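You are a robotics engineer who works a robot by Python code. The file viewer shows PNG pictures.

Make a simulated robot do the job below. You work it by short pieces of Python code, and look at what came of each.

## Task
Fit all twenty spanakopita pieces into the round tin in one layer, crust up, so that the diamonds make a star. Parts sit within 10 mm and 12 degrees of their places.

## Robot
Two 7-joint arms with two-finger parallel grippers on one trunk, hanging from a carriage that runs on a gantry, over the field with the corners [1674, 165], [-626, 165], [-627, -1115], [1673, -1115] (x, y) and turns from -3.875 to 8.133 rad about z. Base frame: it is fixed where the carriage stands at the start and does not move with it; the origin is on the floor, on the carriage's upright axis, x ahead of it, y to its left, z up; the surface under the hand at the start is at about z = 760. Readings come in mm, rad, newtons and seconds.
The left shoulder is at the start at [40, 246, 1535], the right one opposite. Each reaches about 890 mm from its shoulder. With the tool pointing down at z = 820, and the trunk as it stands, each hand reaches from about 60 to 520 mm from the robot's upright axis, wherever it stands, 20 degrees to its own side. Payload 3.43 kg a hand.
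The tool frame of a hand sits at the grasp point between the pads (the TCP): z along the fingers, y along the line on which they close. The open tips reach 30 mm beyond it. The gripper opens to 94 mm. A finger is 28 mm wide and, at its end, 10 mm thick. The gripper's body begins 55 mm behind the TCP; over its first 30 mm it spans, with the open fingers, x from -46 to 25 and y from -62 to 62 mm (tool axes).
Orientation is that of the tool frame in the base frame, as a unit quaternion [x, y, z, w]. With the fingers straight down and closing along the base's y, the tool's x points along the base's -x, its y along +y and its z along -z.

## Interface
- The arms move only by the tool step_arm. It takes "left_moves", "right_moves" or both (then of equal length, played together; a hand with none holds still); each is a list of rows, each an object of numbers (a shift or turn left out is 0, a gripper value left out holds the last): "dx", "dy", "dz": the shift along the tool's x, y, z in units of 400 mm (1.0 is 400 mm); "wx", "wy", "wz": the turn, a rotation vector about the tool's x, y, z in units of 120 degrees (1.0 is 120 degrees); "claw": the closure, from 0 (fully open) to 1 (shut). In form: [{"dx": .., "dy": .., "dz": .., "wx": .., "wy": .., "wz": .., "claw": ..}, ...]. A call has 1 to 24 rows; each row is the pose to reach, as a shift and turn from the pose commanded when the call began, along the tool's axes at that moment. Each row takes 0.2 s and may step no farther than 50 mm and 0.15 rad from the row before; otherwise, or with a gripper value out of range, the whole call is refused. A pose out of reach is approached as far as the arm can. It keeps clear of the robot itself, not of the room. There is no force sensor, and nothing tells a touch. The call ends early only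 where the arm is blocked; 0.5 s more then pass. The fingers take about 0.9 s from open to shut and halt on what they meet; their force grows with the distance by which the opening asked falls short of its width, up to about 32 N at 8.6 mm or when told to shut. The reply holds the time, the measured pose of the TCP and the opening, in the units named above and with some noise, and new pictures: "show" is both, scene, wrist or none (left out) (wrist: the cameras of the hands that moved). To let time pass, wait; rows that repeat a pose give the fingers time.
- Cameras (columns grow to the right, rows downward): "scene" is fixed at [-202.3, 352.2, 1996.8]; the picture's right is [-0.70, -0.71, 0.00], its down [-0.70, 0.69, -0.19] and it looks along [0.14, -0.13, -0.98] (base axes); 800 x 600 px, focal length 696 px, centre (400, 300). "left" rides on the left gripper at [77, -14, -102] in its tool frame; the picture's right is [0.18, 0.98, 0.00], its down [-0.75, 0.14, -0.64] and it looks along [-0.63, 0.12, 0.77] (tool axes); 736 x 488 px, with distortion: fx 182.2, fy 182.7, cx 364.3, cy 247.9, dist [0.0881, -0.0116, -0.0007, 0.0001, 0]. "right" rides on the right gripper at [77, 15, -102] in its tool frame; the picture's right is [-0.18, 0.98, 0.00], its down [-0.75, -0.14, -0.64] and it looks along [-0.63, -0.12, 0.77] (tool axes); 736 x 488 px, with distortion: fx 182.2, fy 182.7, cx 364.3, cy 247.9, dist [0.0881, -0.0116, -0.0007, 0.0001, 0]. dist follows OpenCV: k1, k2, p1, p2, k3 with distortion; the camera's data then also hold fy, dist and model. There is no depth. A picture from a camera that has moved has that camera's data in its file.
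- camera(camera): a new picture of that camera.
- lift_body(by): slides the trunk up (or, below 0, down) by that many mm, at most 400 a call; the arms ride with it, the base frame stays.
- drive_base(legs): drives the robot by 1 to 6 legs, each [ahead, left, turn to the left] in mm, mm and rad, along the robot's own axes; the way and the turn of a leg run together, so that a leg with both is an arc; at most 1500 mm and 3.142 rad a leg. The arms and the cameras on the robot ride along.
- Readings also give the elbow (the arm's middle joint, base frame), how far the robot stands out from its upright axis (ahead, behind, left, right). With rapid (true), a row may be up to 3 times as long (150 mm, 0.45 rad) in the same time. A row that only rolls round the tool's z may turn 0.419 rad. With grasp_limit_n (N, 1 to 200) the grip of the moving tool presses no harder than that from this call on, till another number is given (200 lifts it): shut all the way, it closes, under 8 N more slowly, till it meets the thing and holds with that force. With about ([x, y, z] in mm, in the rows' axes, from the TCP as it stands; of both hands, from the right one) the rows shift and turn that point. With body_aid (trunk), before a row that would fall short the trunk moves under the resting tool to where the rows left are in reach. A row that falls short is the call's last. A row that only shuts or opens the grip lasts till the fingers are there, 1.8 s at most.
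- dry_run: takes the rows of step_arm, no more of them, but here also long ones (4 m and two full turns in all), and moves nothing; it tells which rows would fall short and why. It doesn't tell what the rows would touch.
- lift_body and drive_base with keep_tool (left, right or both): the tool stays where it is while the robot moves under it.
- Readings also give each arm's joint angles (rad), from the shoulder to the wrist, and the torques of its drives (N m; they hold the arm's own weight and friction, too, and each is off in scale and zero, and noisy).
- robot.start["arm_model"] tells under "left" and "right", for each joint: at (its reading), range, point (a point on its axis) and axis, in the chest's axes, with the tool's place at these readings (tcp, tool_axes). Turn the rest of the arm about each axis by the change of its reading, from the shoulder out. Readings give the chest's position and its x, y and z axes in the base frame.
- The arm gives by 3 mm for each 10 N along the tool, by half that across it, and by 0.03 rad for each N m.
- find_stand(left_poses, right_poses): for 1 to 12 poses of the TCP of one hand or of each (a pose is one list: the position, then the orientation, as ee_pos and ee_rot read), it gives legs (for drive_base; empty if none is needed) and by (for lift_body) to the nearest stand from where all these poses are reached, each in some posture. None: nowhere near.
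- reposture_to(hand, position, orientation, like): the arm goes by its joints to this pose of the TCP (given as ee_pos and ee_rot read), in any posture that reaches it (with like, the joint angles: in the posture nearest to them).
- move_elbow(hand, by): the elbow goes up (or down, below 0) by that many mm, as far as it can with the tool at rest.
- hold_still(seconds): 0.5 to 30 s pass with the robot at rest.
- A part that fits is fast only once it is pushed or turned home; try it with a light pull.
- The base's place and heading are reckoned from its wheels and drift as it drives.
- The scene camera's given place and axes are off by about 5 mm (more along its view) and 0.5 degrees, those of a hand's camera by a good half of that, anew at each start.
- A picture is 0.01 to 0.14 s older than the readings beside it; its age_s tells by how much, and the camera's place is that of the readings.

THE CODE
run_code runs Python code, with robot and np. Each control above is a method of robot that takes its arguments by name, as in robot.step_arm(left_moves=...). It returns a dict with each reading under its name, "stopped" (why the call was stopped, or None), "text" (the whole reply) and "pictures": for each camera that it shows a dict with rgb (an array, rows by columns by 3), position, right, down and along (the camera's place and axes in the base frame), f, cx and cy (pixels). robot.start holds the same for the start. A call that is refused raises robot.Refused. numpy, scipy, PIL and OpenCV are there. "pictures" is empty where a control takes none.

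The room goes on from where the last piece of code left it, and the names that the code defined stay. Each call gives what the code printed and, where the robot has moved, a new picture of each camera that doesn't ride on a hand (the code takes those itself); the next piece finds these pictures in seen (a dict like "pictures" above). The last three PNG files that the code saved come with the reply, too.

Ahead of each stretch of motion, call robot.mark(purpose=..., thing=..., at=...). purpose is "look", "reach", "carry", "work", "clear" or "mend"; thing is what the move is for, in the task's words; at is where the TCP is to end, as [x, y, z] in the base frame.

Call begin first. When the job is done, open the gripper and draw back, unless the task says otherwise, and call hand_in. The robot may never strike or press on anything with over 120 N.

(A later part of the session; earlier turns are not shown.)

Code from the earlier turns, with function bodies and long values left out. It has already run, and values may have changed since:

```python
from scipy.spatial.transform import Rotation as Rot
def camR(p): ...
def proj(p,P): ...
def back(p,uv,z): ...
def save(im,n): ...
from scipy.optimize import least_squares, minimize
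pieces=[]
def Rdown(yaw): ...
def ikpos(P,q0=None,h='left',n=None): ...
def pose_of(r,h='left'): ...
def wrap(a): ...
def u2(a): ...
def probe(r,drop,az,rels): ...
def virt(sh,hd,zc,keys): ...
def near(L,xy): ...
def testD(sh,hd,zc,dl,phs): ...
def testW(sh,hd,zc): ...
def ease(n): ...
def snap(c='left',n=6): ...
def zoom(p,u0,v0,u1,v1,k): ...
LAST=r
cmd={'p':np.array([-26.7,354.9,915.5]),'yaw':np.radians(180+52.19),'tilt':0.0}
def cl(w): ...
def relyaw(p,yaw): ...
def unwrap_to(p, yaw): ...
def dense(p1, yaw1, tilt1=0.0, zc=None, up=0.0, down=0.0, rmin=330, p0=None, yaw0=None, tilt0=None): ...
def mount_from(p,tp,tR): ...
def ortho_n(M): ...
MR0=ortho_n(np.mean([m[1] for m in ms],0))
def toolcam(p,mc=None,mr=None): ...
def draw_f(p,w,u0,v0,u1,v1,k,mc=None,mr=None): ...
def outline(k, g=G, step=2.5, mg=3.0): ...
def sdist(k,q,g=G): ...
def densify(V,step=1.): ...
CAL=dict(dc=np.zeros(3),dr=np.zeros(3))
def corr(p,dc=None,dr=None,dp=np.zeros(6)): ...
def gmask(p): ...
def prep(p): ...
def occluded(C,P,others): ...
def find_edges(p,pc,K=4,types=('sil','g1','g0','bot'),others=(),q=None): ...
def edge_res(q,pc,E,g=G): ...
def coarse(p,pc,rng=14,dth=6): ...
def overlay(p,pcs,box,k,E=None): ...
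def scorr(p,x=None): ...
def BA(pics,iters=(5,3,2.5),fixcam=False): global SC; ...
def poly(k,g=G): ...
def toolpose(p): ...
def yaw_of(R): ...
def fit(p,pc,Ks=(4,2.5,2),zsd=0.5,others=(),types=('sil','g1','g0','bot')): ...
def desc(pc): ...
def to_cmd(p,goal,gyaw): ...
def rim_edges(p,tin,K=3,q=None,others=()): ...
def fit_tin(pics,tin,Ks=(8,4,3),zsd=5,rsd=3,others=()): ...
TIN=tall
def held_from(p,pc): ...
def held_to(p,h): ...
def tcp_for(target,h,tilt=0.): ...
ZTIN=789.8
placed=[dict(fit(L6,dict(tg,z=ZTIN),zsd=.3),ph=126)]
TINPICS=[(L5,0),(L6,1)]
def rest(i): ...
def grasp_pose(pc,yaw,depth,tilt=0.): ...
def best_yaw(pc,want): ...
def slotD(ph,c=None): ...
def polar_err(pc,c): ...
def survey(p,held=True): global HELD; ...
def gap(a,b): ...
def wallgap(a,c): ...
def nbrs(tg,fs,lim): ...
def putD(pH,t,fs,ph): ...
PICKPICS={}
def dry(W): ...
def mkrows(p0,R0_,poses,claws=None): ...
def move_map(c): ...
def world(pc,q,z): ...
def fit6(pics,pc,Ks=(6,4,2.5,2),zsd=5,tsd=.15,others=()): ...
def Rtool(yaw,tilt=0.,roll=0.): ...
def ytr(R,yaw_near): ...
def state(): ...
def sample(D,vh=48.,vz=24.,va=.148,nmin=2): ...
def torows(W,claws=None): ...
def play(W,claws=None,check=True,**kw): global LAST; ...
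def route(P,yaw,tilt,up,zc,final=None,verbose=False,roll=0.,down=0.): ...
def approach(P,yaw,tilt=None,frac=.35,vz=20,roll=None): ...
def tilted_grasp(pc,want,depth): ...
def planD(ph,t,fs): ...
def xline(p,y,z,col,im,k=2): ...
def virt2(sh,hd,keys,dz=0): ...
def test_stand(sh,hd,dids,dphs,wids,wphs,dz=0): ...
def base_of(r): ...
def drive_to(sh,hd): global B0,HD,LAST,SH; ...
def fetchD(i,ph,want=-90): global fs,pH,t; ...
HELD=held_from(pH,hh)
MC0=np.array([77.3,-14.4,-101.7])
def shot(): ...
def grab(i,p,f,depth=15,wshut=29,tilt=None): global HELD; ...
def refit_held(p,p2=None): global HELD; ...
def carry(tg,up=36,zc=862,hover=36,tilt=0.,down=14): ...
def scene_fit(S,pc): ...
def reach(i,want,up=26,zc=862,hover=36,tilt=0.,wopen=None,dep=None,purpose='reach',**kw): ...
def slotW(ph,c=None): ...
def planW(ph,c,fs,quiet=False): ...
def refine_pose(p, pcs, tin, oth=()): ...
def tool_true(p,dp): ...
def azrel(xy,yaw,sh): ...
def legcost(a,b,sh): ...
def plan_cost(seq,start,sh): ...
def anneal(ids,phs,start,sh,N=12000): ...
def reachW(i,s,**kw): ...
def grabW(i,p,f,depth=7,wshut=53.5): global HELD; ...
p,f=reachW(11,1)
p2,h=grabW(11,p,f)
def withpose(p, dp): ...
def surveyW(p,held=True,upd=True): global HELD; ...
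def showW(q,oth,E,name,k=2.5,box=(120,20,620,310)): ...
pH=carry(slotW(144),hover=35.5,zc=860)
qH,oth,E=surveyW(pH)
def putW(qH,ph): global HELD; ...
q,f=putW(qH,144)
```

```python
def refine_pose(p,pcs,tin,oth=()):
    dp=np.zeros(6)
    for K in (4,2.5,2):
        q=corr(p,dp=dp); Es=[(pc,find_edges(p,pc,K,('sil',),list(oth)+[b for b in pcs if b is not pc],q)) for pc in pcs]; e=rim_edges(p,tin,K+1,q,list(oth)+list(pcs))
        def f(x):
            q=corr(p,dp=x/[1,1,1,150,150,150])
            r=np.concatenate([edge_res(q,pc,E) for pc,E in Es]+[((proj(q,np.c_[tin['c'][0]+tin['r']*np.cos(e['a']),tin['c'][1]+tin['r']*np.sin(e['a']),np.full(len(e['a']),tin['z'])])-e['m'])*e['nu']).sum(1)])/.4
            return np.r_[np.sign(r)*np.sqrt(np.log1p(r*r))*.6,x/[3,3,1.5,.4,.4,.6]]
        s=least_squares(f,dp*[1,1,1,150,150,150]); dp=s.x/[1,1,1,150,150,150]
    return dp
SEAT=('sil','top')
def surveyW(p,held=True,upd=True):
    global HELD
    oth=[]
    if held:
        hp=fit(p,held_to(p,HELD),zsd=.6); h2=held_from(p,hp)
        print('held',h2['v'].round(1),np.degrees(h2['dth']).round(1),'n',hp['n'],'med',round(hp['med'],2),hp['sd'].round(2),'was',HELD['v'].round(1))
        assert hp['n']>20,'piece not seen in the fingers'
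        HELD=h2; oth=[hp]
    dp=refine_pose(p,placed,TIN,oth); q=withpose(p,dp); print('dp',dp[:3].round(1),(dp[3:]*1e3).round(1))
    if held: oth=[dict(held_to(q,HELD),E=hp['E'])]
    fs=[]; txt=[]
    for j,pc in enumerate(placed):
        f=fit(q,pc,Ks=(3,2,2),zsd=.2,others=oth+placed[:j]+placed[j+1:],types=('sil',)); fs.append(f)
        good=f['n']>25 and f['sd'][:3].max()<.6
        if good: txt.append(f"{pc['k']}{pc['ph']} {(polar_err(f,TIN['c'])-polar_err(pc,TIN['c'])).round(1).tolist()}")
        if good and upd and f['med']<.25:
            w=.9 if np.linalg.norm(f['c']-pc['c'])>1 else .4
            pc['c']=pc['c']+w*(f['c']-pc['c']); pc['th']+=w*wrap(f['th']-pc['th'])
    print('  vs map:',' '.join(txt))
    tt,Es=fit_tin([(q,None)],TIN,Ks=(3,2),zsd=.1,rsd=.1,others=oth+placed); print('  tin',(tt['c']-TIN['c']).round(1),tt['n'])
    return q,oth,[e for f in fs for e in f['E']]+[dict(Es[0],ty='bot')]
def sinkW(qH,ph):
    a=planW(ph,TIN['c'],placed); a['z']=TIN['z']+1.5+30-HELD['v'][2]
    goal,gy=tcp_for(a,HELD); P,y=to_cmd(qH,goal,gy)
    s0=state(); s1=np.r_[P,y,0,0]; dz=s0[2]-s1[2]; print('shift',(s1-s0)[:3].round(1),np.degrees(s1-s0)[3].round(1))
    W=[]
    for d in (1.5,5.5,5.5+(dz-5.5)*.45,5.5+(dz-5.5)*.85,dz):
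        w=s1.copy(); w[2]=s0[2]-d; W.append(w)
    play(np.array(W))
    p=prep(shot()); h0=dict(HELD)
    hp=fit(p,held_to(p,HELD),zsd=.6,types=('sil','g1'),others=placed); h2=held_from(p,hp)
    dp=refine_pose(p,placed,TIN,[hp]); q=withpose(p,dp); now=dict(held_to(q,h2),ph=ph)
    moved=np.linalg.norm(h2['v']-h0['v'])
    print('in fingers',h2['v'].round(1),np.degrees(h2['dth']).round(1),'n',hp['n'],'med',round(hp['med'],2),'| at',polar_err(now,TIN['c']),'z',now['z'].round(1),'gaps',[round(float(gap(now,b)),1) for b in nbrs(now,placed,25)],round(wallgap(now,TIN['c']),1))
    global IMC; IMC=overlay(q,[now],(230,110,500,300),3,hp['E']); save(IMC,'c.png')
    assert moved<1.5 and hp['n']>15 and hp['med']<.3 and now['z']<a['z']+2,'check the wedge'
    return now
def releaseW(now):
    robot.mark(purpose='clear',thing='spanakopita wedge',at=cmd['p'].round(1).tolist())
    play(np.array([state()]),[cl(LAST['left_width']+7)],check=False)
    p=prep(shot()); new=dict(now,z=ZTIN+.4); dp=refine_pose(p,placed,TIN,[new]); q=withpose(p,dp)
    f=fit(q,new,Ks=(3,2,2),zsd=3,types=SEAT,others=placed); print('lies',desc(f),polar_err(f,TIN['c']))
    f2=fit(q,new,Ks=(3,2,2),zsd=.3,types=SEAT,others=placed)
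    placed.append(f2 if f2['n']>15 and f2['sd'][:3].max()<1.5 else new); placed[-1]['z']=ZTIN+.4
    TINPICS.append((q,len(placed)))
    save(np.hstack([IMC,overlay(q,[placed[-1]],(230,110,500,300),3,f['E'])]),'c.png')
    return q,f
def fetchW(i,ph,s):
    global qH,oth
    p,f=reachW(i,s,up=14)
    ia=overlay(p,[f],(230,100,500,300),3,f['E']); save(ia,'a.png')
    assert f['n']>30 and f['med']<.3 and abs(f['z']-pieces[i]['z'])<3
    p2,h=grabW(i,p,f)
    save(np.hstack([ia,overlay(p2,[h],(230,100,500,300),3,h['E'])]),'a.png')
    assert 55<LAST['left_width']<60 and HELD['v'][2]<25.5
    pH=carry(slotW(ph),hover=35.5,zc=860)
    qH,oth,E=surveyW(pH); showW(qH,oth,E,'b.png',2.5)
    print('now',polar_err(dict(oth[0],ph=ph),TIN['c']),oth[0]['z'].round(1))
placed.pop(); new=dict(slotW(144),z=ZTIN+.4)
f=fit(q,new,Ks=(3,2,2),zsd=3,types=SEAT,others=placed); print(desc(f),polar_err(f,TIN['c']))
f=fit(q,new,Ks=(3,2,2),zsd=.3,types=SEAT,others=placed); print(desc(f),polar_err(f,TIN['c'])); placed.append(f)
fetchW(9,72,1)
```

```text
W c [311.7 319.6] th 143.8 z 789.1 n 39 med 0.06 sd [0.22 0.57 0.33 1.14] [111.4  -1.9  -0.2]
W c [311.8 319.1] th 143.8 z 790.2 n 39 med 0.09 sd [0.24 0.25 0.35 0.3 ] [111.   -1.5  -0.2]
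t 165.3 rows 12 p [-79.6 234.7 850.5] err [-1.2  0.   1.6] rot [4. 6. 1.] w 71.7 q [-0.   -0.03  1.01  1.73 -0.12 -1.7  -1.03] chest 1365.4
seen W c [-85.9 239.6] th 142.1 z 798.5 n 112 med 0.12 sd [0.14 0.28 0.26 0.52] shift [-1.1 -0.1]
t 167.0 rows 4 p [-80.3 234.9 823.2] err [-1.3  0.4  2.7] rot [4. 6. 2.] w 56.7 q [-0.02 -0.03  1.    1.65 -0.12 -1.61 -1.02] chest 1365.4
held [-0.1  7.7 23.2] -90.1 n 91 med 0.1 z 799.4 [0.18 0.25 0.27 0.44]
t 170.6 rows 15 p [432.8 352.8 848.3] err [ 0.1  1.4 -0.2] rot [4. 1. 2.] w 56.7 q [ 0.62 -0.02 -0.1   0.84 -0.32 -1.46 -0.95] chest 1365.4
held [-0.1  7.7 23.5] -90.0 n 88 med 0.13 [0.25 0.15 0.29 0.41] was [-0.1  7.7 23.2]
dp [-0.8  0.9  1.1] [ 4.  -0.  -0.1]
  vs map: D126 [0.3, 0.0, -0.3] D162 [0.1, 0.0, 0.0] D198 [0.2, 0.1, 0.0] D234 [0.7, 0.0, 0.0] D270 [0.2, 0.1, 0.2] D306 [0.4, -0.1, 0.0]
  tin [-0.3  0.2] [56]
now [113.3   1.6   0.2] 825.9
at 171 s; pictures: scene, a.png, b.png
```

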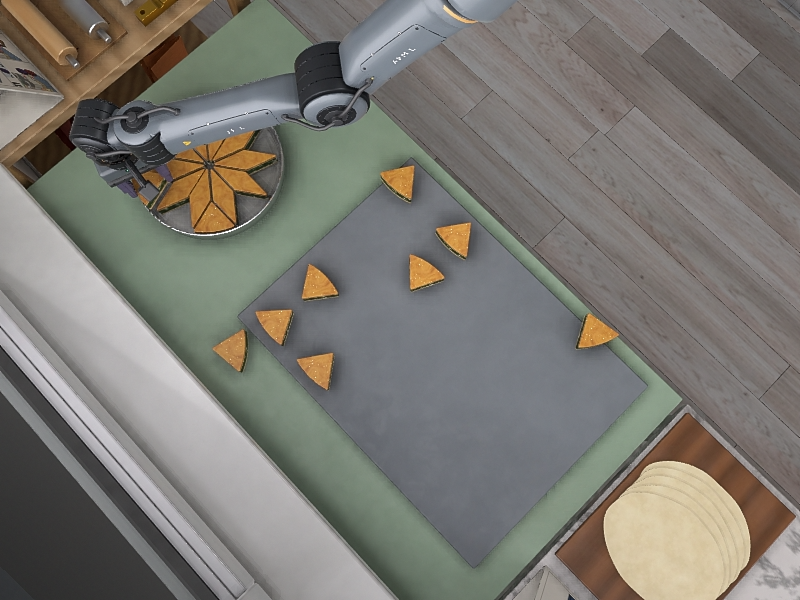

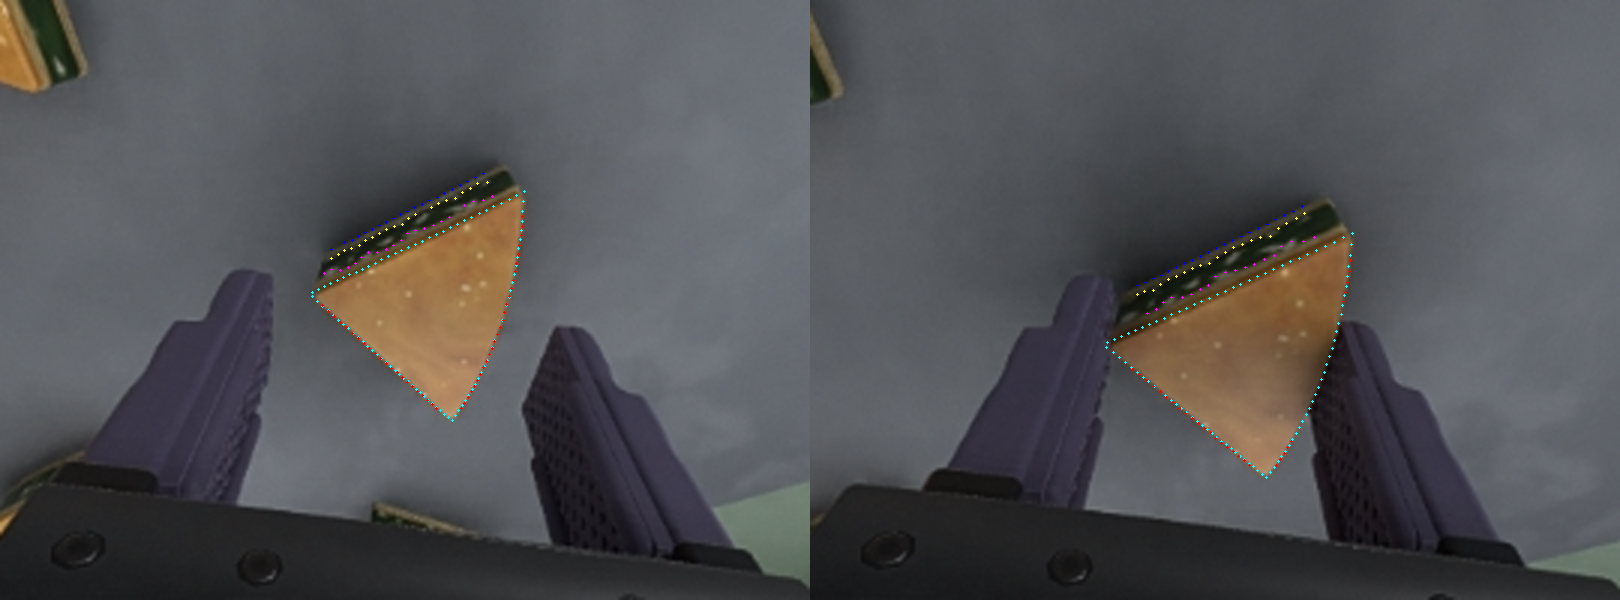

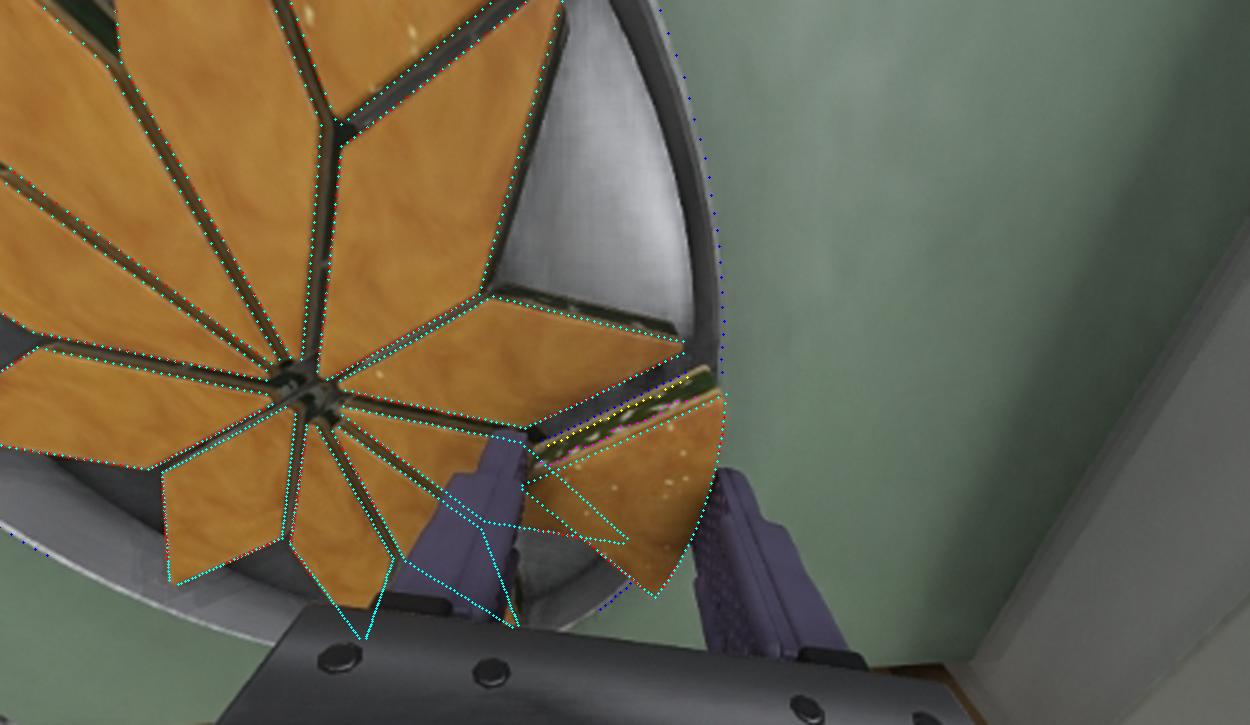

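```python
def recheck(q,oth,phs):
    for j,pc in enumerate(placed):
        if pc['ph'] in phs:
            f=fit(q,pc,Ks=(2.5,2,1.5),zsd=.2,others=oth+placed[:j]+placed[j+1:],types=SEAT)
            ok=f['n']>25 and f['sd'][:3].max()<.6 and f['med']<.3
            print('  recheck',pc['ph'],polar_err(pc,TIN['c']),polar_err(f,TIN['c']),f['n'],round(f['med'],2),f['sd'][:3].round(2),ok)
            if ok: pc['c']=(pc['c']+f['c'])/2; pc['th']+=wrap(f['th']-pc['th'])/2
recheck(qH,oth,[90,54,126])
now=sinkW(qH,72); q,f=releaseW(now)
```

```text
recheck 126 [67.1 -0.7 -0.1] [67.1 -0.7 -0.2] 88 0.15 [0.09 0.17 0.08] True
  recheck 54 [67.6  0.3 -0.4] [67.6  0.3 -0.3] 34 0.04 [0.36 0.64 0.38] False
  recheck 90 [70.3  1.7 -0.6] [70.2  1.6 -0.1] 82 0.1 [0.11 0.32 0.16] True
planW 72 [111.2   0.4  -0.3] gaps [3.2, 3.3] wall 3.2
shift [  0.4  -2.2 -24.6] -0.5
t 171.9 rows 5 p [433.  348.9 824.6] err [-0.1 -0.3  0.7] rot [7. 3. 2.] w 56.7 q [ 0.64 -0.02 -0.13  0.74 -0.3  -1.37 -0.96] chest 1365.4
in fingers [-0.3  7.8 23.6] -90.1 n 33 med 0.14 | at [111.    0.3  -0.4] z 800.6 gaps [3.0, 3.3] 3.3
t 172.7 rows 1 p [432.9 349.  824.6] err [-0.2 -0.2  0.7] rot [7. 3. 2.] w 63.6 q [ 0.64 -0.02 -0.13  0.74 -0.3  -1.37 -0.96] chest 1365.4
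lies W c [435.4 358.5] th 71.6 z 789.7 n 42 med 0.05 sd [0.57 0.3  0.33 1.26] [111.4  -0.3  -0.4]
at 173 s; pictures: scene, c.png
```

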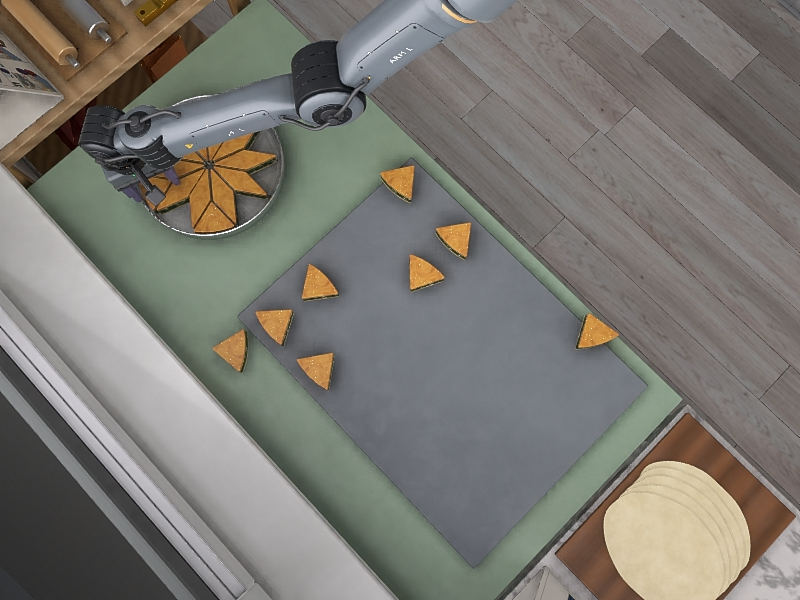

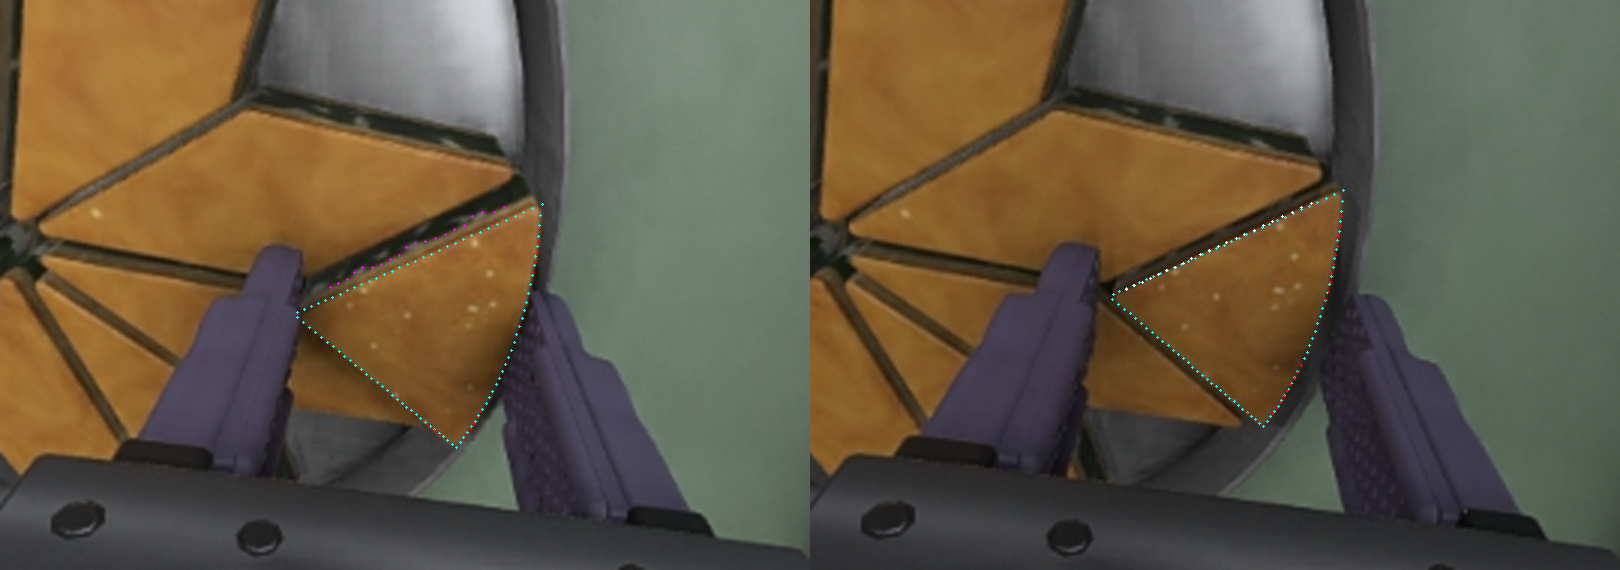

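```python
fetchW(3,36,1); recheck(qH,oth,[18,54])
now=sinkW(qH,36); q,f=releaseW(now)
```

```text
t 175.1 rows 10 p [ 96.  356.  849.5] err [0.8 0.6 0.6] rot [ 0.  4. -0.] w 71.6 q [ 0.22  0.11  0.63  1.4  -0.58 -1.66 -1.19] chest 1365.4
seen W c [ 93.9 363.4] th 84.9 z 798.2 n 115 med 0.12 sd [0.27 0.12 0.25 0.51] shift [-2.1 -0.2]
t 176.7 rows 4 p [ 92.2 355.4 823. ] err [-0.4  0.7  2.3] rot [ 0.  4. -3.] w 56.8 q [ 0.2   0.14  0.57  1.33 -0.47 -1.57 -1.26] chest 1365.4
held [-0.4  7.7 23.8] -89.9 n 94 med 0.1 z 798.9 [0.27 0.13 0.26 0.44]
t 179.8 rows 13 p [484.  313.9 848.2] err [-0.4 -0.1 -0.9] rot [ 4.  3. -3.] w 56.8 q [ 0.67 -0.07 -0.21  0.76 -0.5  -1.42 -1.3 ] chest 1365.4
held [-0.5  7.7 23.8] -89.8 n 86 med 0.09 [0.2  0.2  0.28 0.4 ] was [-0.4  7.7 23.8]
dp [0.1 0.6 0.6] [ 2.7 -1.  -2.3]
  vs map: D126 [-0.3, -0.1, 0.0] D162 [0.3, 0.1, -0.1] D198 [0.7, 0.1, -0.1] D234 [0.2, 0.0, 0.2] D54 [-0.3, 0.1, 0.0] D90 [-0.4, -0.2, -0.3] W72 [0.1, 0.2, -0.1]
  tin [0.2 0.1] [56]
now [112.    0.7  -0.2] 825.6
  recheck 18 [69.1  0.2  0.5] [69.4  0.   0.4] 30 0.03 [0.66 0.47 0.43] False
  recheck 54 [67.5  0.4 -0.4] [67.1  0.3 -0.5] 81 0.11 [0.18 0.26 0.15] True
planW 36 [111.8   0.5   0.3] gaps [2.9, 2.8] wall 2.8
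shift [ -0.   -0.2 -24.7] 0.5
t 181.1 rows 5 p [485.  314.  824.1] err [ 0.6  0.2 -0.3] rot [ 2.  4. -2.] w 56.8 q [ 0.71 -0.07 -0.25  0.64 -0.44 -1.32 -1.32] chest 1365.4
in fingers [-0.7  7.7 23.8] -90.0 n 33 med 0.14 | at [111.8   0.9   0.2] z 800.5 gaps [3.2, 2.6] 2.7
t 181.9 rows 1 p [485.1 314.2 824. ] err [ 0.7  0.4 -0.4] rot [ 2.  4. -2.] w 63.7 q [ 0.71 -0.07 -0.25  0.64 -0.44 -1.32 -1.32] chest 1365.3
lies W c [491.1 318.9] th 36.0 z 789.7 n 52 med 0.04 sd [0.38 0.27 0.33 0.66] [112.1   0.4   0. ]
at 182 s; pictures: scene, a.png, b.png, c.png
```

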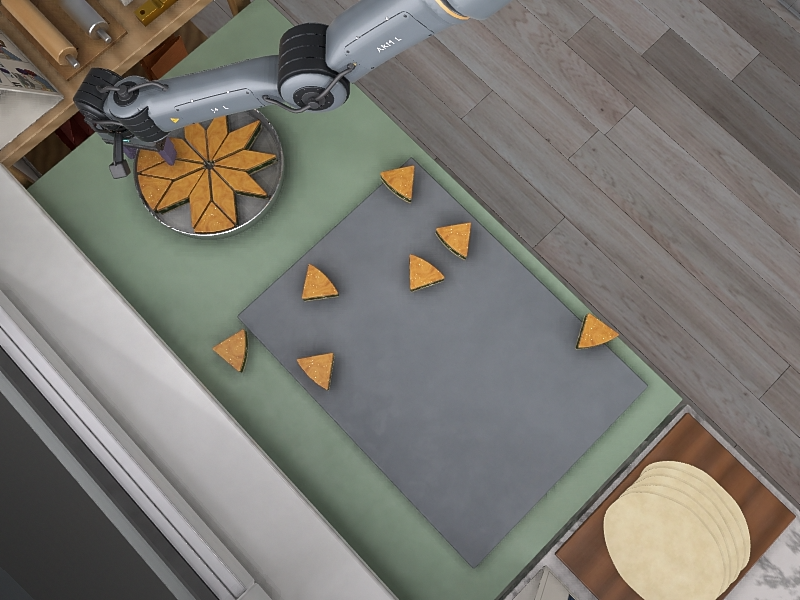

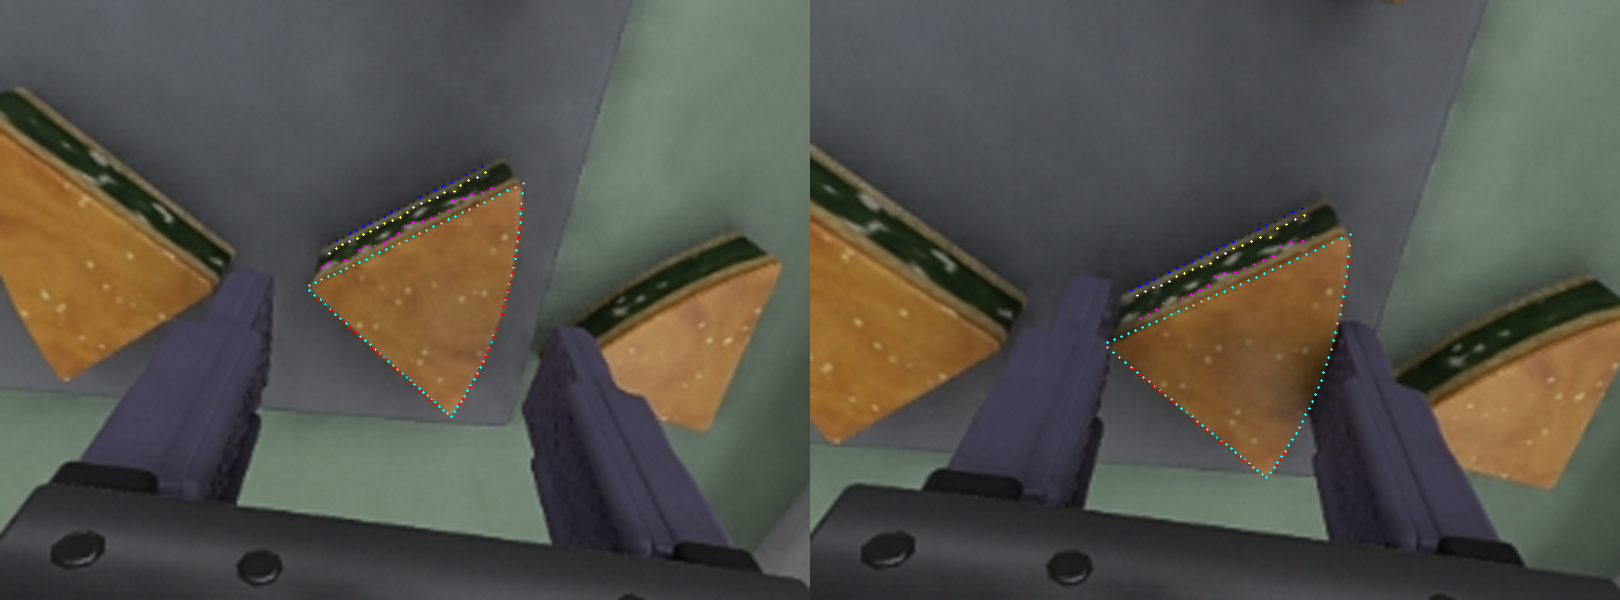

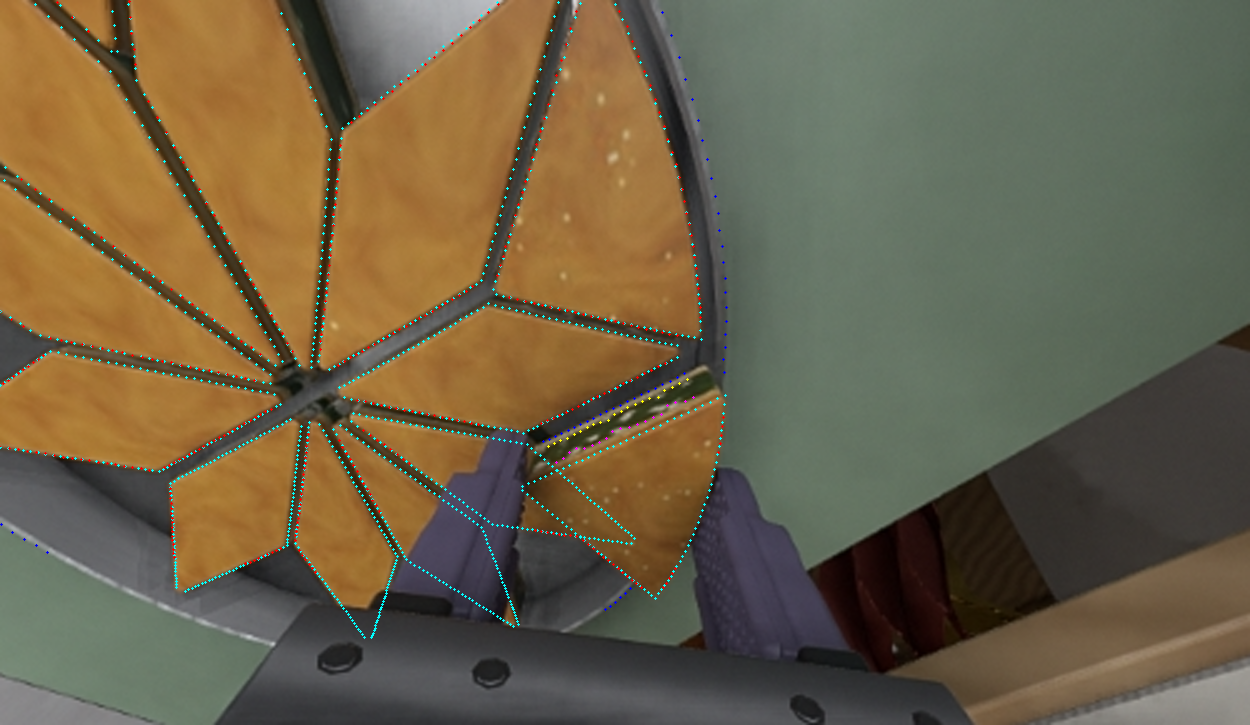

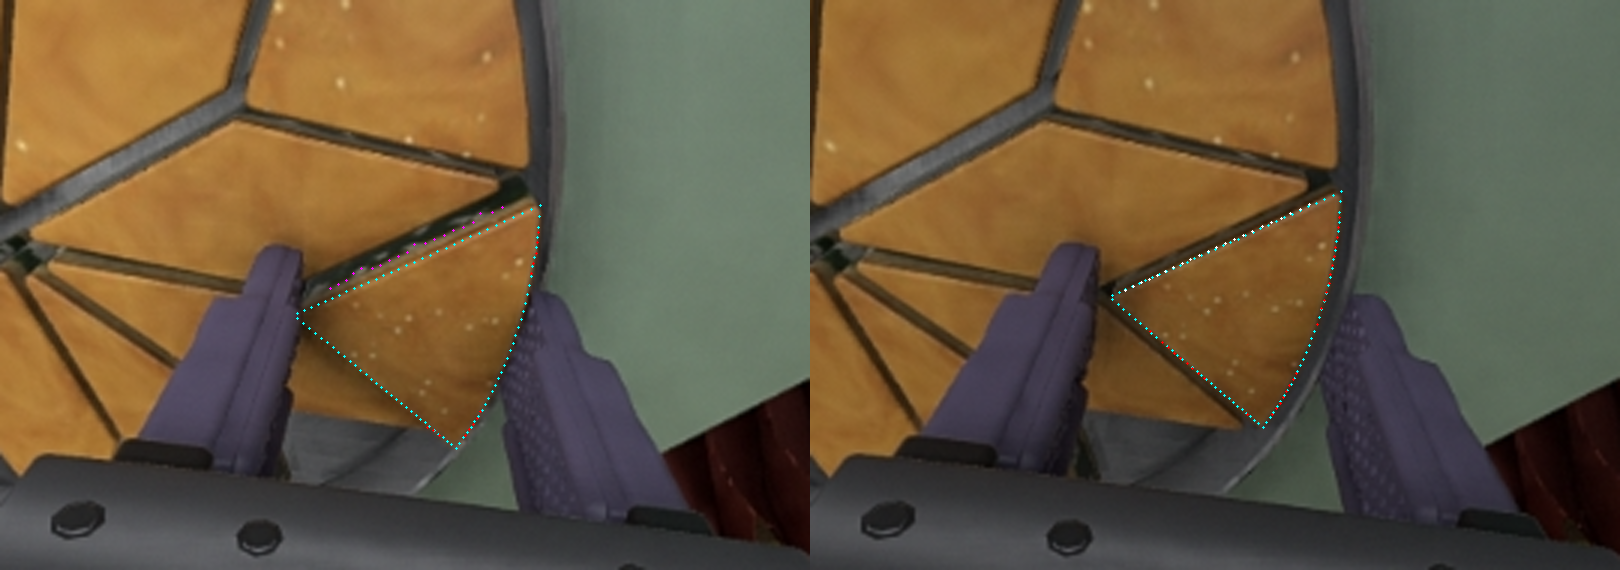

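```python
p,f=reachW(1,-1,up=14)
im=overlay(p,[f],(0,0,736,488),2,f['E']); xline(p,520,876,(255,0,0),im); save(im,'a.png')
tq=toolcam(p,MC0+CAL['dc'],Rot.from_rotvec(CAL['dr']).as_matrix()@MR0)
print('plate corners',[back(tq,np.array(uv)/2,z).round(0) for uv,z in (((995,587),-55),((487,523),-55))])
g=grasp_pose(f,best_yaw(f,cmd['yaw']),7); print(g,[(g+Rdown(cmd['yaw'])@v).round(0) for v in ([25,55,-55],[25,62,-55],[-46,62,-55],[77,-14,-102])])
```

```text
t 184.8 rows 12 p [118.1 454.5 840.4] err [-1.6  0.8  2.4] rot [-0.  4. -1.] w 71.3 q [ 0.56  0.39  0.33  0.76 -0.72 -1.37 -1.66] chest 1364.9
seen W c [112.7 447.7] th 222.5 z 787.4 n 49 med 0.05 sd [0.4  0.52 0.33 0.94] shift [-1.  -0.5]
plate corners [array([ 24.,  49., -55.]), array([ 23., -48., -55.])]
[118.7361344  453.25203824 810.44077695] [array([142., 509., 865.]), array([147., 514., 865.]), array([196., 461., 865.]), array([ 56., 500., 912.])]
at 185 s; pictures: scene, a.png
```

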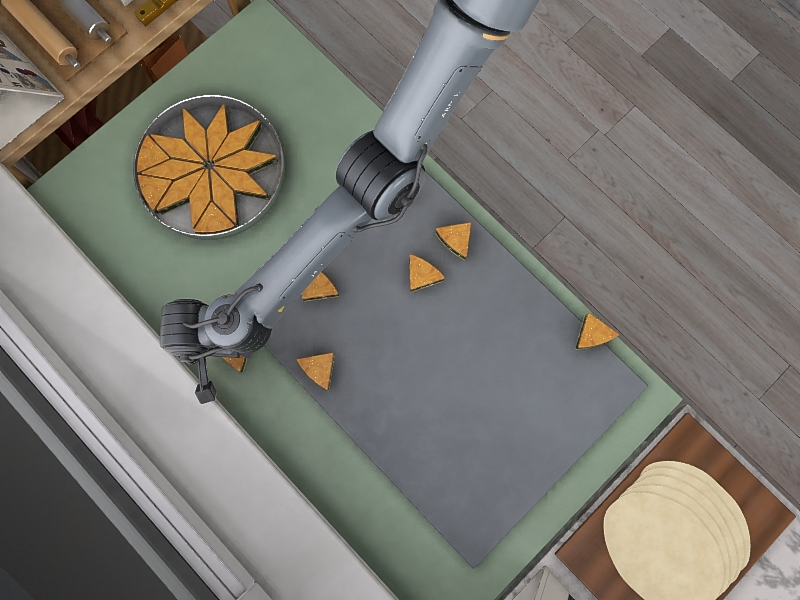

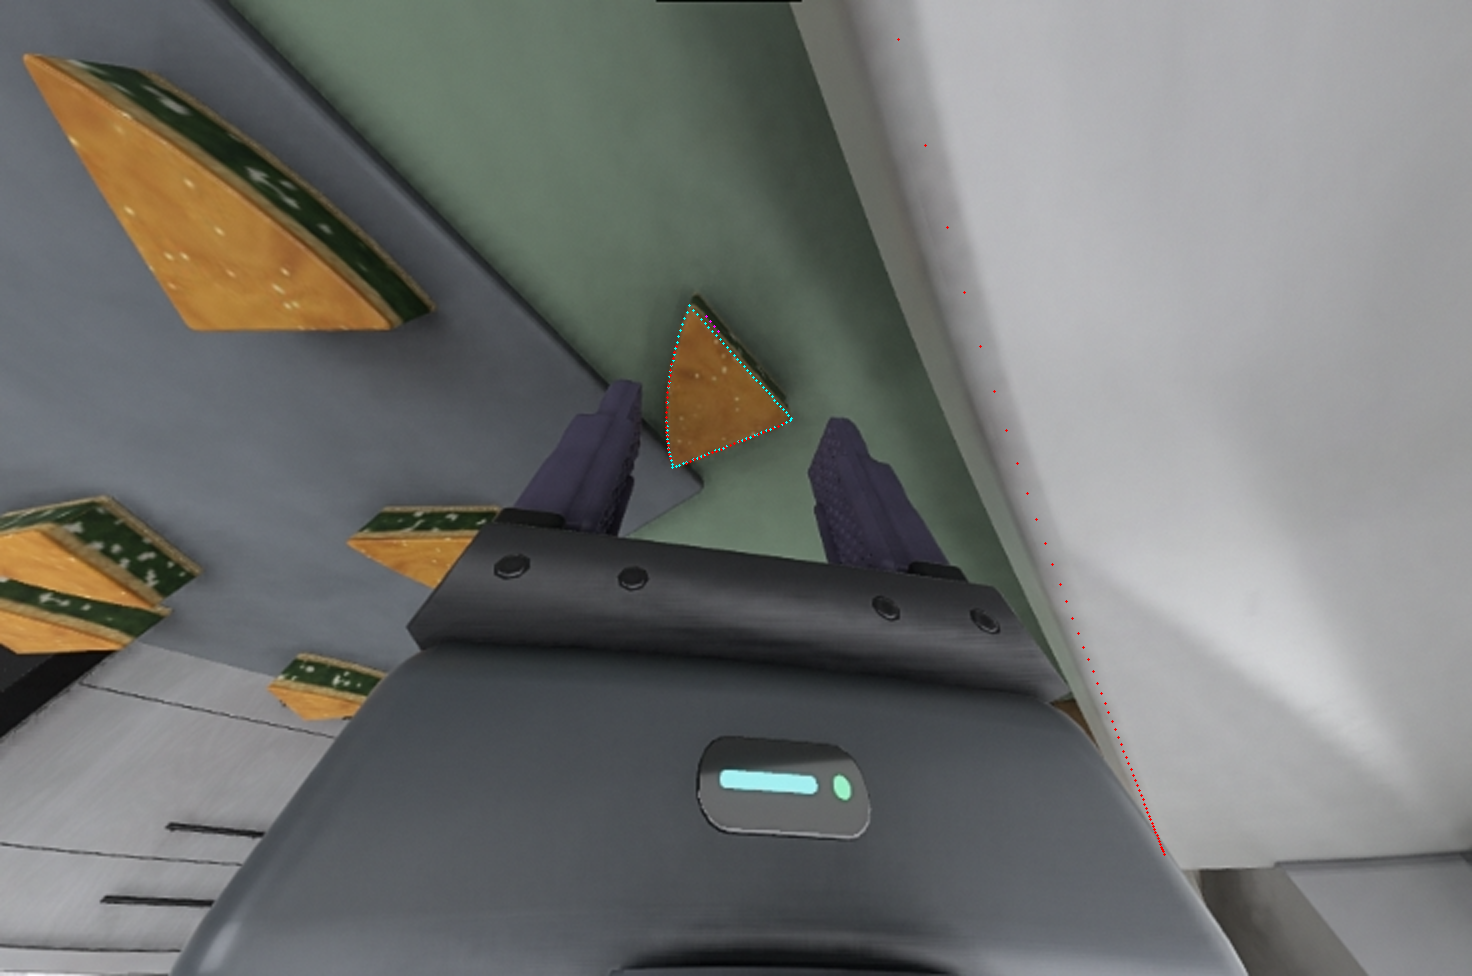

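```python
p2,h=grabW(1,p,f)
save(overlay(p2,[h],(230,100,500,300),3,h['E']),'a.png')
assert 55<LAST['left_width']<60 and HELD['v'][2]<25.5
pH=carry(slotW(288),hover=35.5,zc=860)
qH,oth,E=surveyW(pH); showW(qH,oth,E,'b.png',2.5); print('now',polar_err(dict(oth[0],ph=288),TIN['c']),oth[0]['z'].round(1))
recheck(qH,oth,[270,306]); planW(288,TIN['c'],placed)
```

```text
t 186.4 rows 4 p [119.8 453.4 809. ] err [0.1 0.7 0.8] rot [-2.  5. -1.] w 56.7 q [ 0.59  0.4   0.24  0.63 -0.62 -1.25 -1.71] chest 1364.9
held [ 1.1 -8.4 21.9] 90.1 n 49 med 0.08 z 786.6 [0.47 0.23 0.37 0.7 ]
t 189.7 rows 14 p [434.2 152.8 847.3] err [ 0.6 -2.1  0.1] rot [ 6.  3. -4.] w 56.7 q [ 0.11 -0.06 -0.33  1.54 -0.24 -1.67 -0.16] chest 1364.9
held [ 1.  -8.2 22. ] 89.8 n 46 med 0.11 [0.31 0.38 0.44 0.58] was [ 1.1 -8.4 21.9]
dp [-0.3  0.8  0.3] [-2.5  2.6 -1.3]
  vs map: D198 [-0.2, -0.1, 0.2] D234 [-0.2, 0.0, 0.1] D270 [0.5, -0.3, -0.3] D54 [-1.4, 0.0, 0.3] D90 [-1.1, 0.2, 0.1] W144 [0.4, 0.5, 0.0]
  tin [ 0.2 -0.1] [105]
now [111.4  -0.3  -0.6] 825.1
  recheck 270 [69.3 -0.1 -0.1] [69.1 -0.1 -0.1] 79 0.11 [0.1  0.29 0.13] True
  recheck 306 [65.7 -0.9  0.4] [66.3 -0.7  0.3] 23 0.05 [0.45 1.01 0.53] False
planW 288 [111.6   0.1   0. ] gaps [3.0, 3.0] wall 2.9
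at 190 s; pictures: scene, a.png, b.png
```

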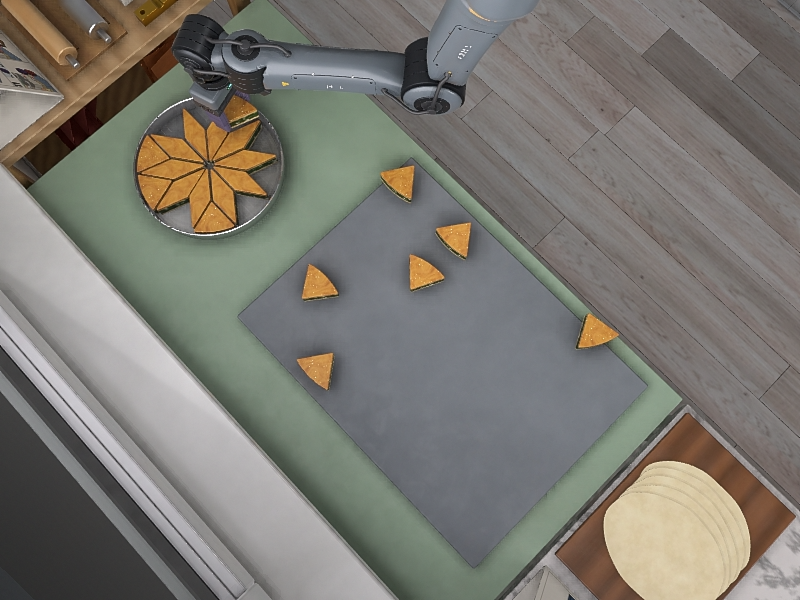

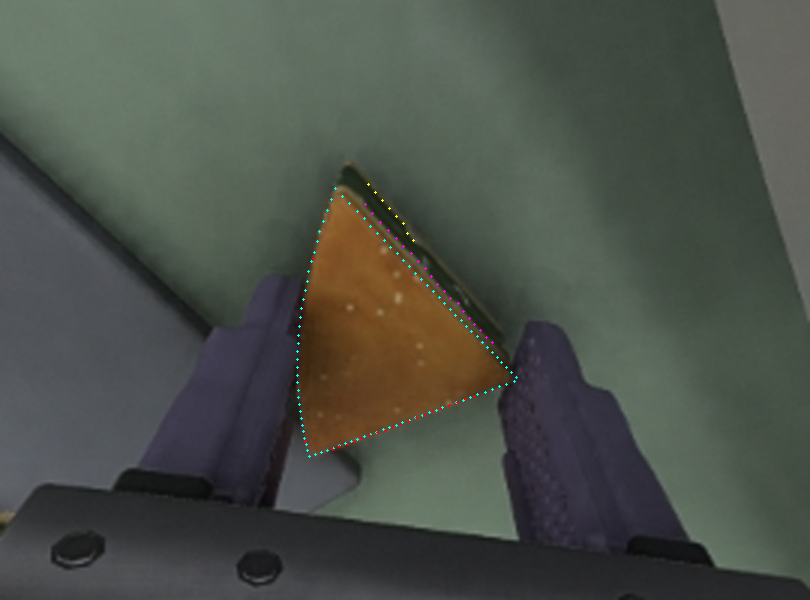

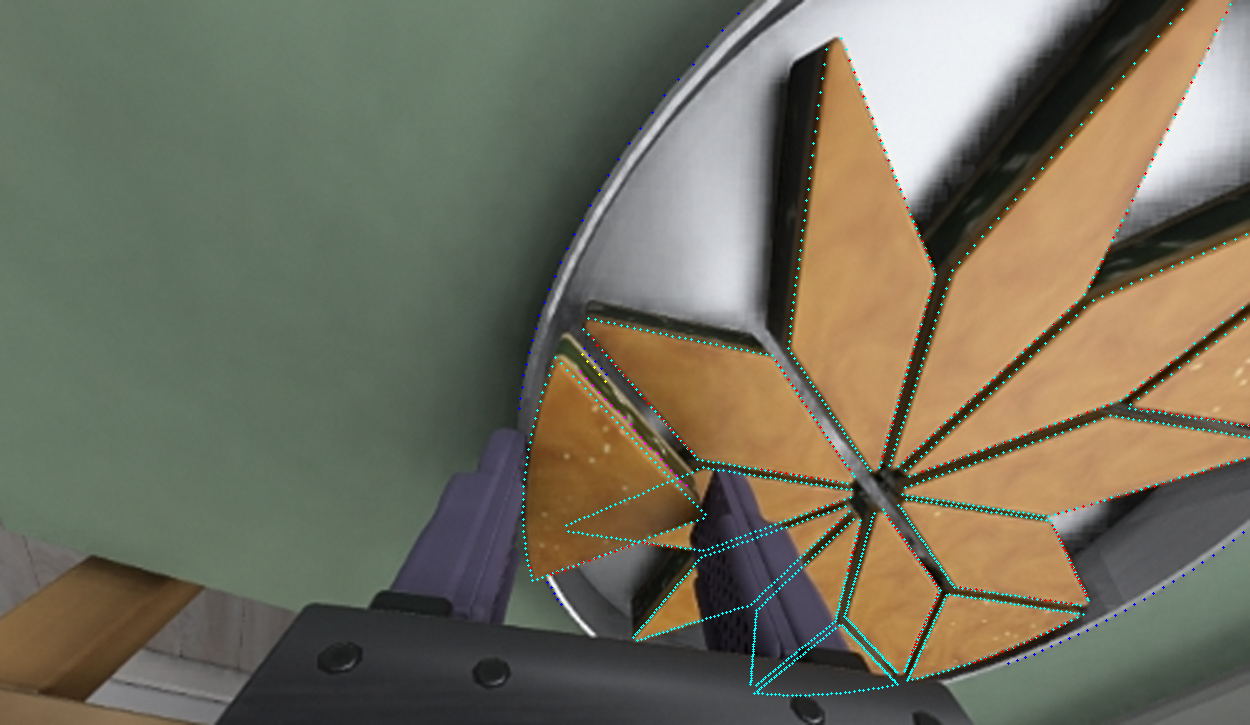

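```python
for pc in placed:
    if pc['ph']==90: pc['c']=pc['c']+1.0*u2(np.radians(90))-0.18*u2(np.radians(180))
    if pc['ph']==54: pc['c']=pc['c']+1.25*u2(np.radians(54))
print([(p['ph'],polar_err(p,TIN['c']).tolist()) for p in placed])
def surveyW(p,held=True,upd=True):
    global HELD
    oth=[]
    if held:
        hp=fit(p,held_to(p,HELD),zsd=.6); h2=held_from(p,hp)
        print('held',h2['v'].round(1),np.degrees(h2['dth']).round(1),'n',hp['n'],'med',round(hp['med'],2),hp['sd'].round(2),'was',HELD['v'].round(1))
        assert hp['n']>20,'piece not seen in the fingers'
        HELD=h2; oth=[hp]
    dp=refine_pose(p,placed,TIN,oth); q=withpose(p,dp); print('dp',dp[:3].round(1),(dp[3:]*1e3).round(1))
    if held: oth=[dict(held_to(q,HELD),E=hp['E'])]
    fs=[]; txt=[]
    for j,pc in enumerate(placed):
        f=fit(q,pc,Ks=(3,2,2),zsd=.2,others=oth+placed[:j]+placed[j+1:],types=('sil',)); fs.append(f)
        good=f['n']>25 and f['sd'][:3].max()<.6
        if good: txt.append(f"{pc['k']}{pc['ph']} {(polar_err(f,TIN['c'])-polar_err(pc,TIN['c'])).round(1).tolist()}")
        if good and upd and f['med']<.25 and np.linalg.norm(pc['c']-q['position'][:2])<125:
            w=.7 if np.linalg.norm(f['c']-pc['c'])>1.5 else .3
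            pc['c']=pc['c']+w*(f['c']-pc['c']); pc['th']+=w*wrap(f['th']-pc['th'])
    print('  vs map:',' '.join(txt))
    tt,Es=fit_tin([(q,None)],TIN,Ks=(3,2),zsd=.1,rsd=.1,others=oth+placed); print('  tin',(tt['c']-TIN['c']).round(1),tt['n'])
    return q,oth,[e for f in fs for e in f['E']]+[dict(Es[0],ty='bot')]
now=sinkW(qH,288); q,f=releaseW(now)
fetchW(8,324,-1); recheck(qH,oth,[306,342])
```

```text
[(126, [67.0, -0.7, -0.2]), (162, [68.6, 0.0, -0.1]), (198, [68.4, -0.6, -0.4]), (234, [67.9, -0.5, 0.4]), (270, [69.2, -0.1, -0.1]), (306, [65.7, -0.9, 0.4]), (342, [67.3, -0.7, 0.0]), (18, [69.1, 0.2, 0.5]), (54, [67.3, 0.3, -0.1]), (90, [70.1, 1.5, -0.3]), (144, [111.2, -1.3, -0.2]), (72, [111.2, -0.1, -0.5]), (36, [112.0, 0.7, 0.1])]
planW 288 [111.6   0.1   0. ] gaps [3.0, 3.0] wall 2.9
shift [  0.2  -0.1 -22.4] 0.6
t 190.8 rows 5 p [434.1 154.4 825.3] err [ 0.2 -0.4  0.5] rot [6. 3. 0.] w 56.7 q [ 0.12 -0.05 -0.34  1.48 -0.23 -1.61 -0.14] chest 1364.9
in fingers [ 0.9 -8.1 22.1] 89.7 n 27 med 0.11 | at [111.1   0.6   0.2] z 803.0 gaps [3.0, 2.3] 3.5
t 191.8 rows 1 p [433.8 154.9 825.2] err [-0.1  0.1  0.4] rot [6. 3. 0.] w 63.8 q [ 0.12 -0.05 -0.34  1.48 -0.23 -1.61 -0.14] chest 1364.9
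lies W c [435.4 148.4] th 288.1 z 788.8 n 44 med 0.07 sd [0.48 0.18 0.37 1.35] [109.9   0.8   0.1]
t 194.5 rows 11 p [ 94.6 271.5 849.7] err [-0.6  1.   0.8] rot [-0.  6. -2.] w 71.7 q [ 0.03 -0.06  0.68  1.71 -0.56 -1.71 -1.16] chest 1364.9
seen W c [ 93.7 262.5] th 270.1 z 798.0 n 44 med 0.04 sd [1.89 0.26 0.38 2.5 ] shift [-1.6  0.2]
t 196.3 rows 4 p [ 93.5 270.8 822.3] err [-0.5  0.7  1.9] rot [-0.  6. -1.] w 56.6 q [ 0.   -0.02  0.64  1.63 -0.55 -1.62 -1.13] chest 1364.9
held [-0.1 -7.7 23.4] 89.7 n 48 med 0.07 z 798.5 [0.52 0.34 0.38 0.83]
t 199.3 rows 13 p [484.8 192.8 847.5] err [ 0.2  1.3 -1.2] rot [ 6.  5. -2.] w 56.6 q [ 0.3  -0.12 -0.39  1.3   0.05 -1.62  0.26] chest 1364.9
held [-0.2 -7.5 23.2] 89.7 n 47 med 0.07 [0.17 0.46 0.42 0.57] was [-0.1 -7.7 23.4]
dp [-0.4  1.2  0.5] [-4.6  1.3 -0.6]
  vs map: D126 [0.1, 0.0, 0.1] D234 [0.0, -0.2, 0.0] D270 [-0.1, 0.0, 0.2] D306 [0.3, 0.0, -0.3] W288 [0.3, -0.3, 0.0]
  tin [ 0.1 -0. ] [105]
now [109.8   0.6  -0.2] 825.2
  recheck 306 [65.8 -0.9  0.3] [65.1 -0.6  0.3] 76 0.15 [0.15 0.31 0.14] True
  recheck 342 [67.3 -0.7  0. ] [67.4 -0.2 -0.1] 16 0.05 [4.05 2.96 0.61] False
at 199 s; pictures: scene, c.png, a.png, b.png
```

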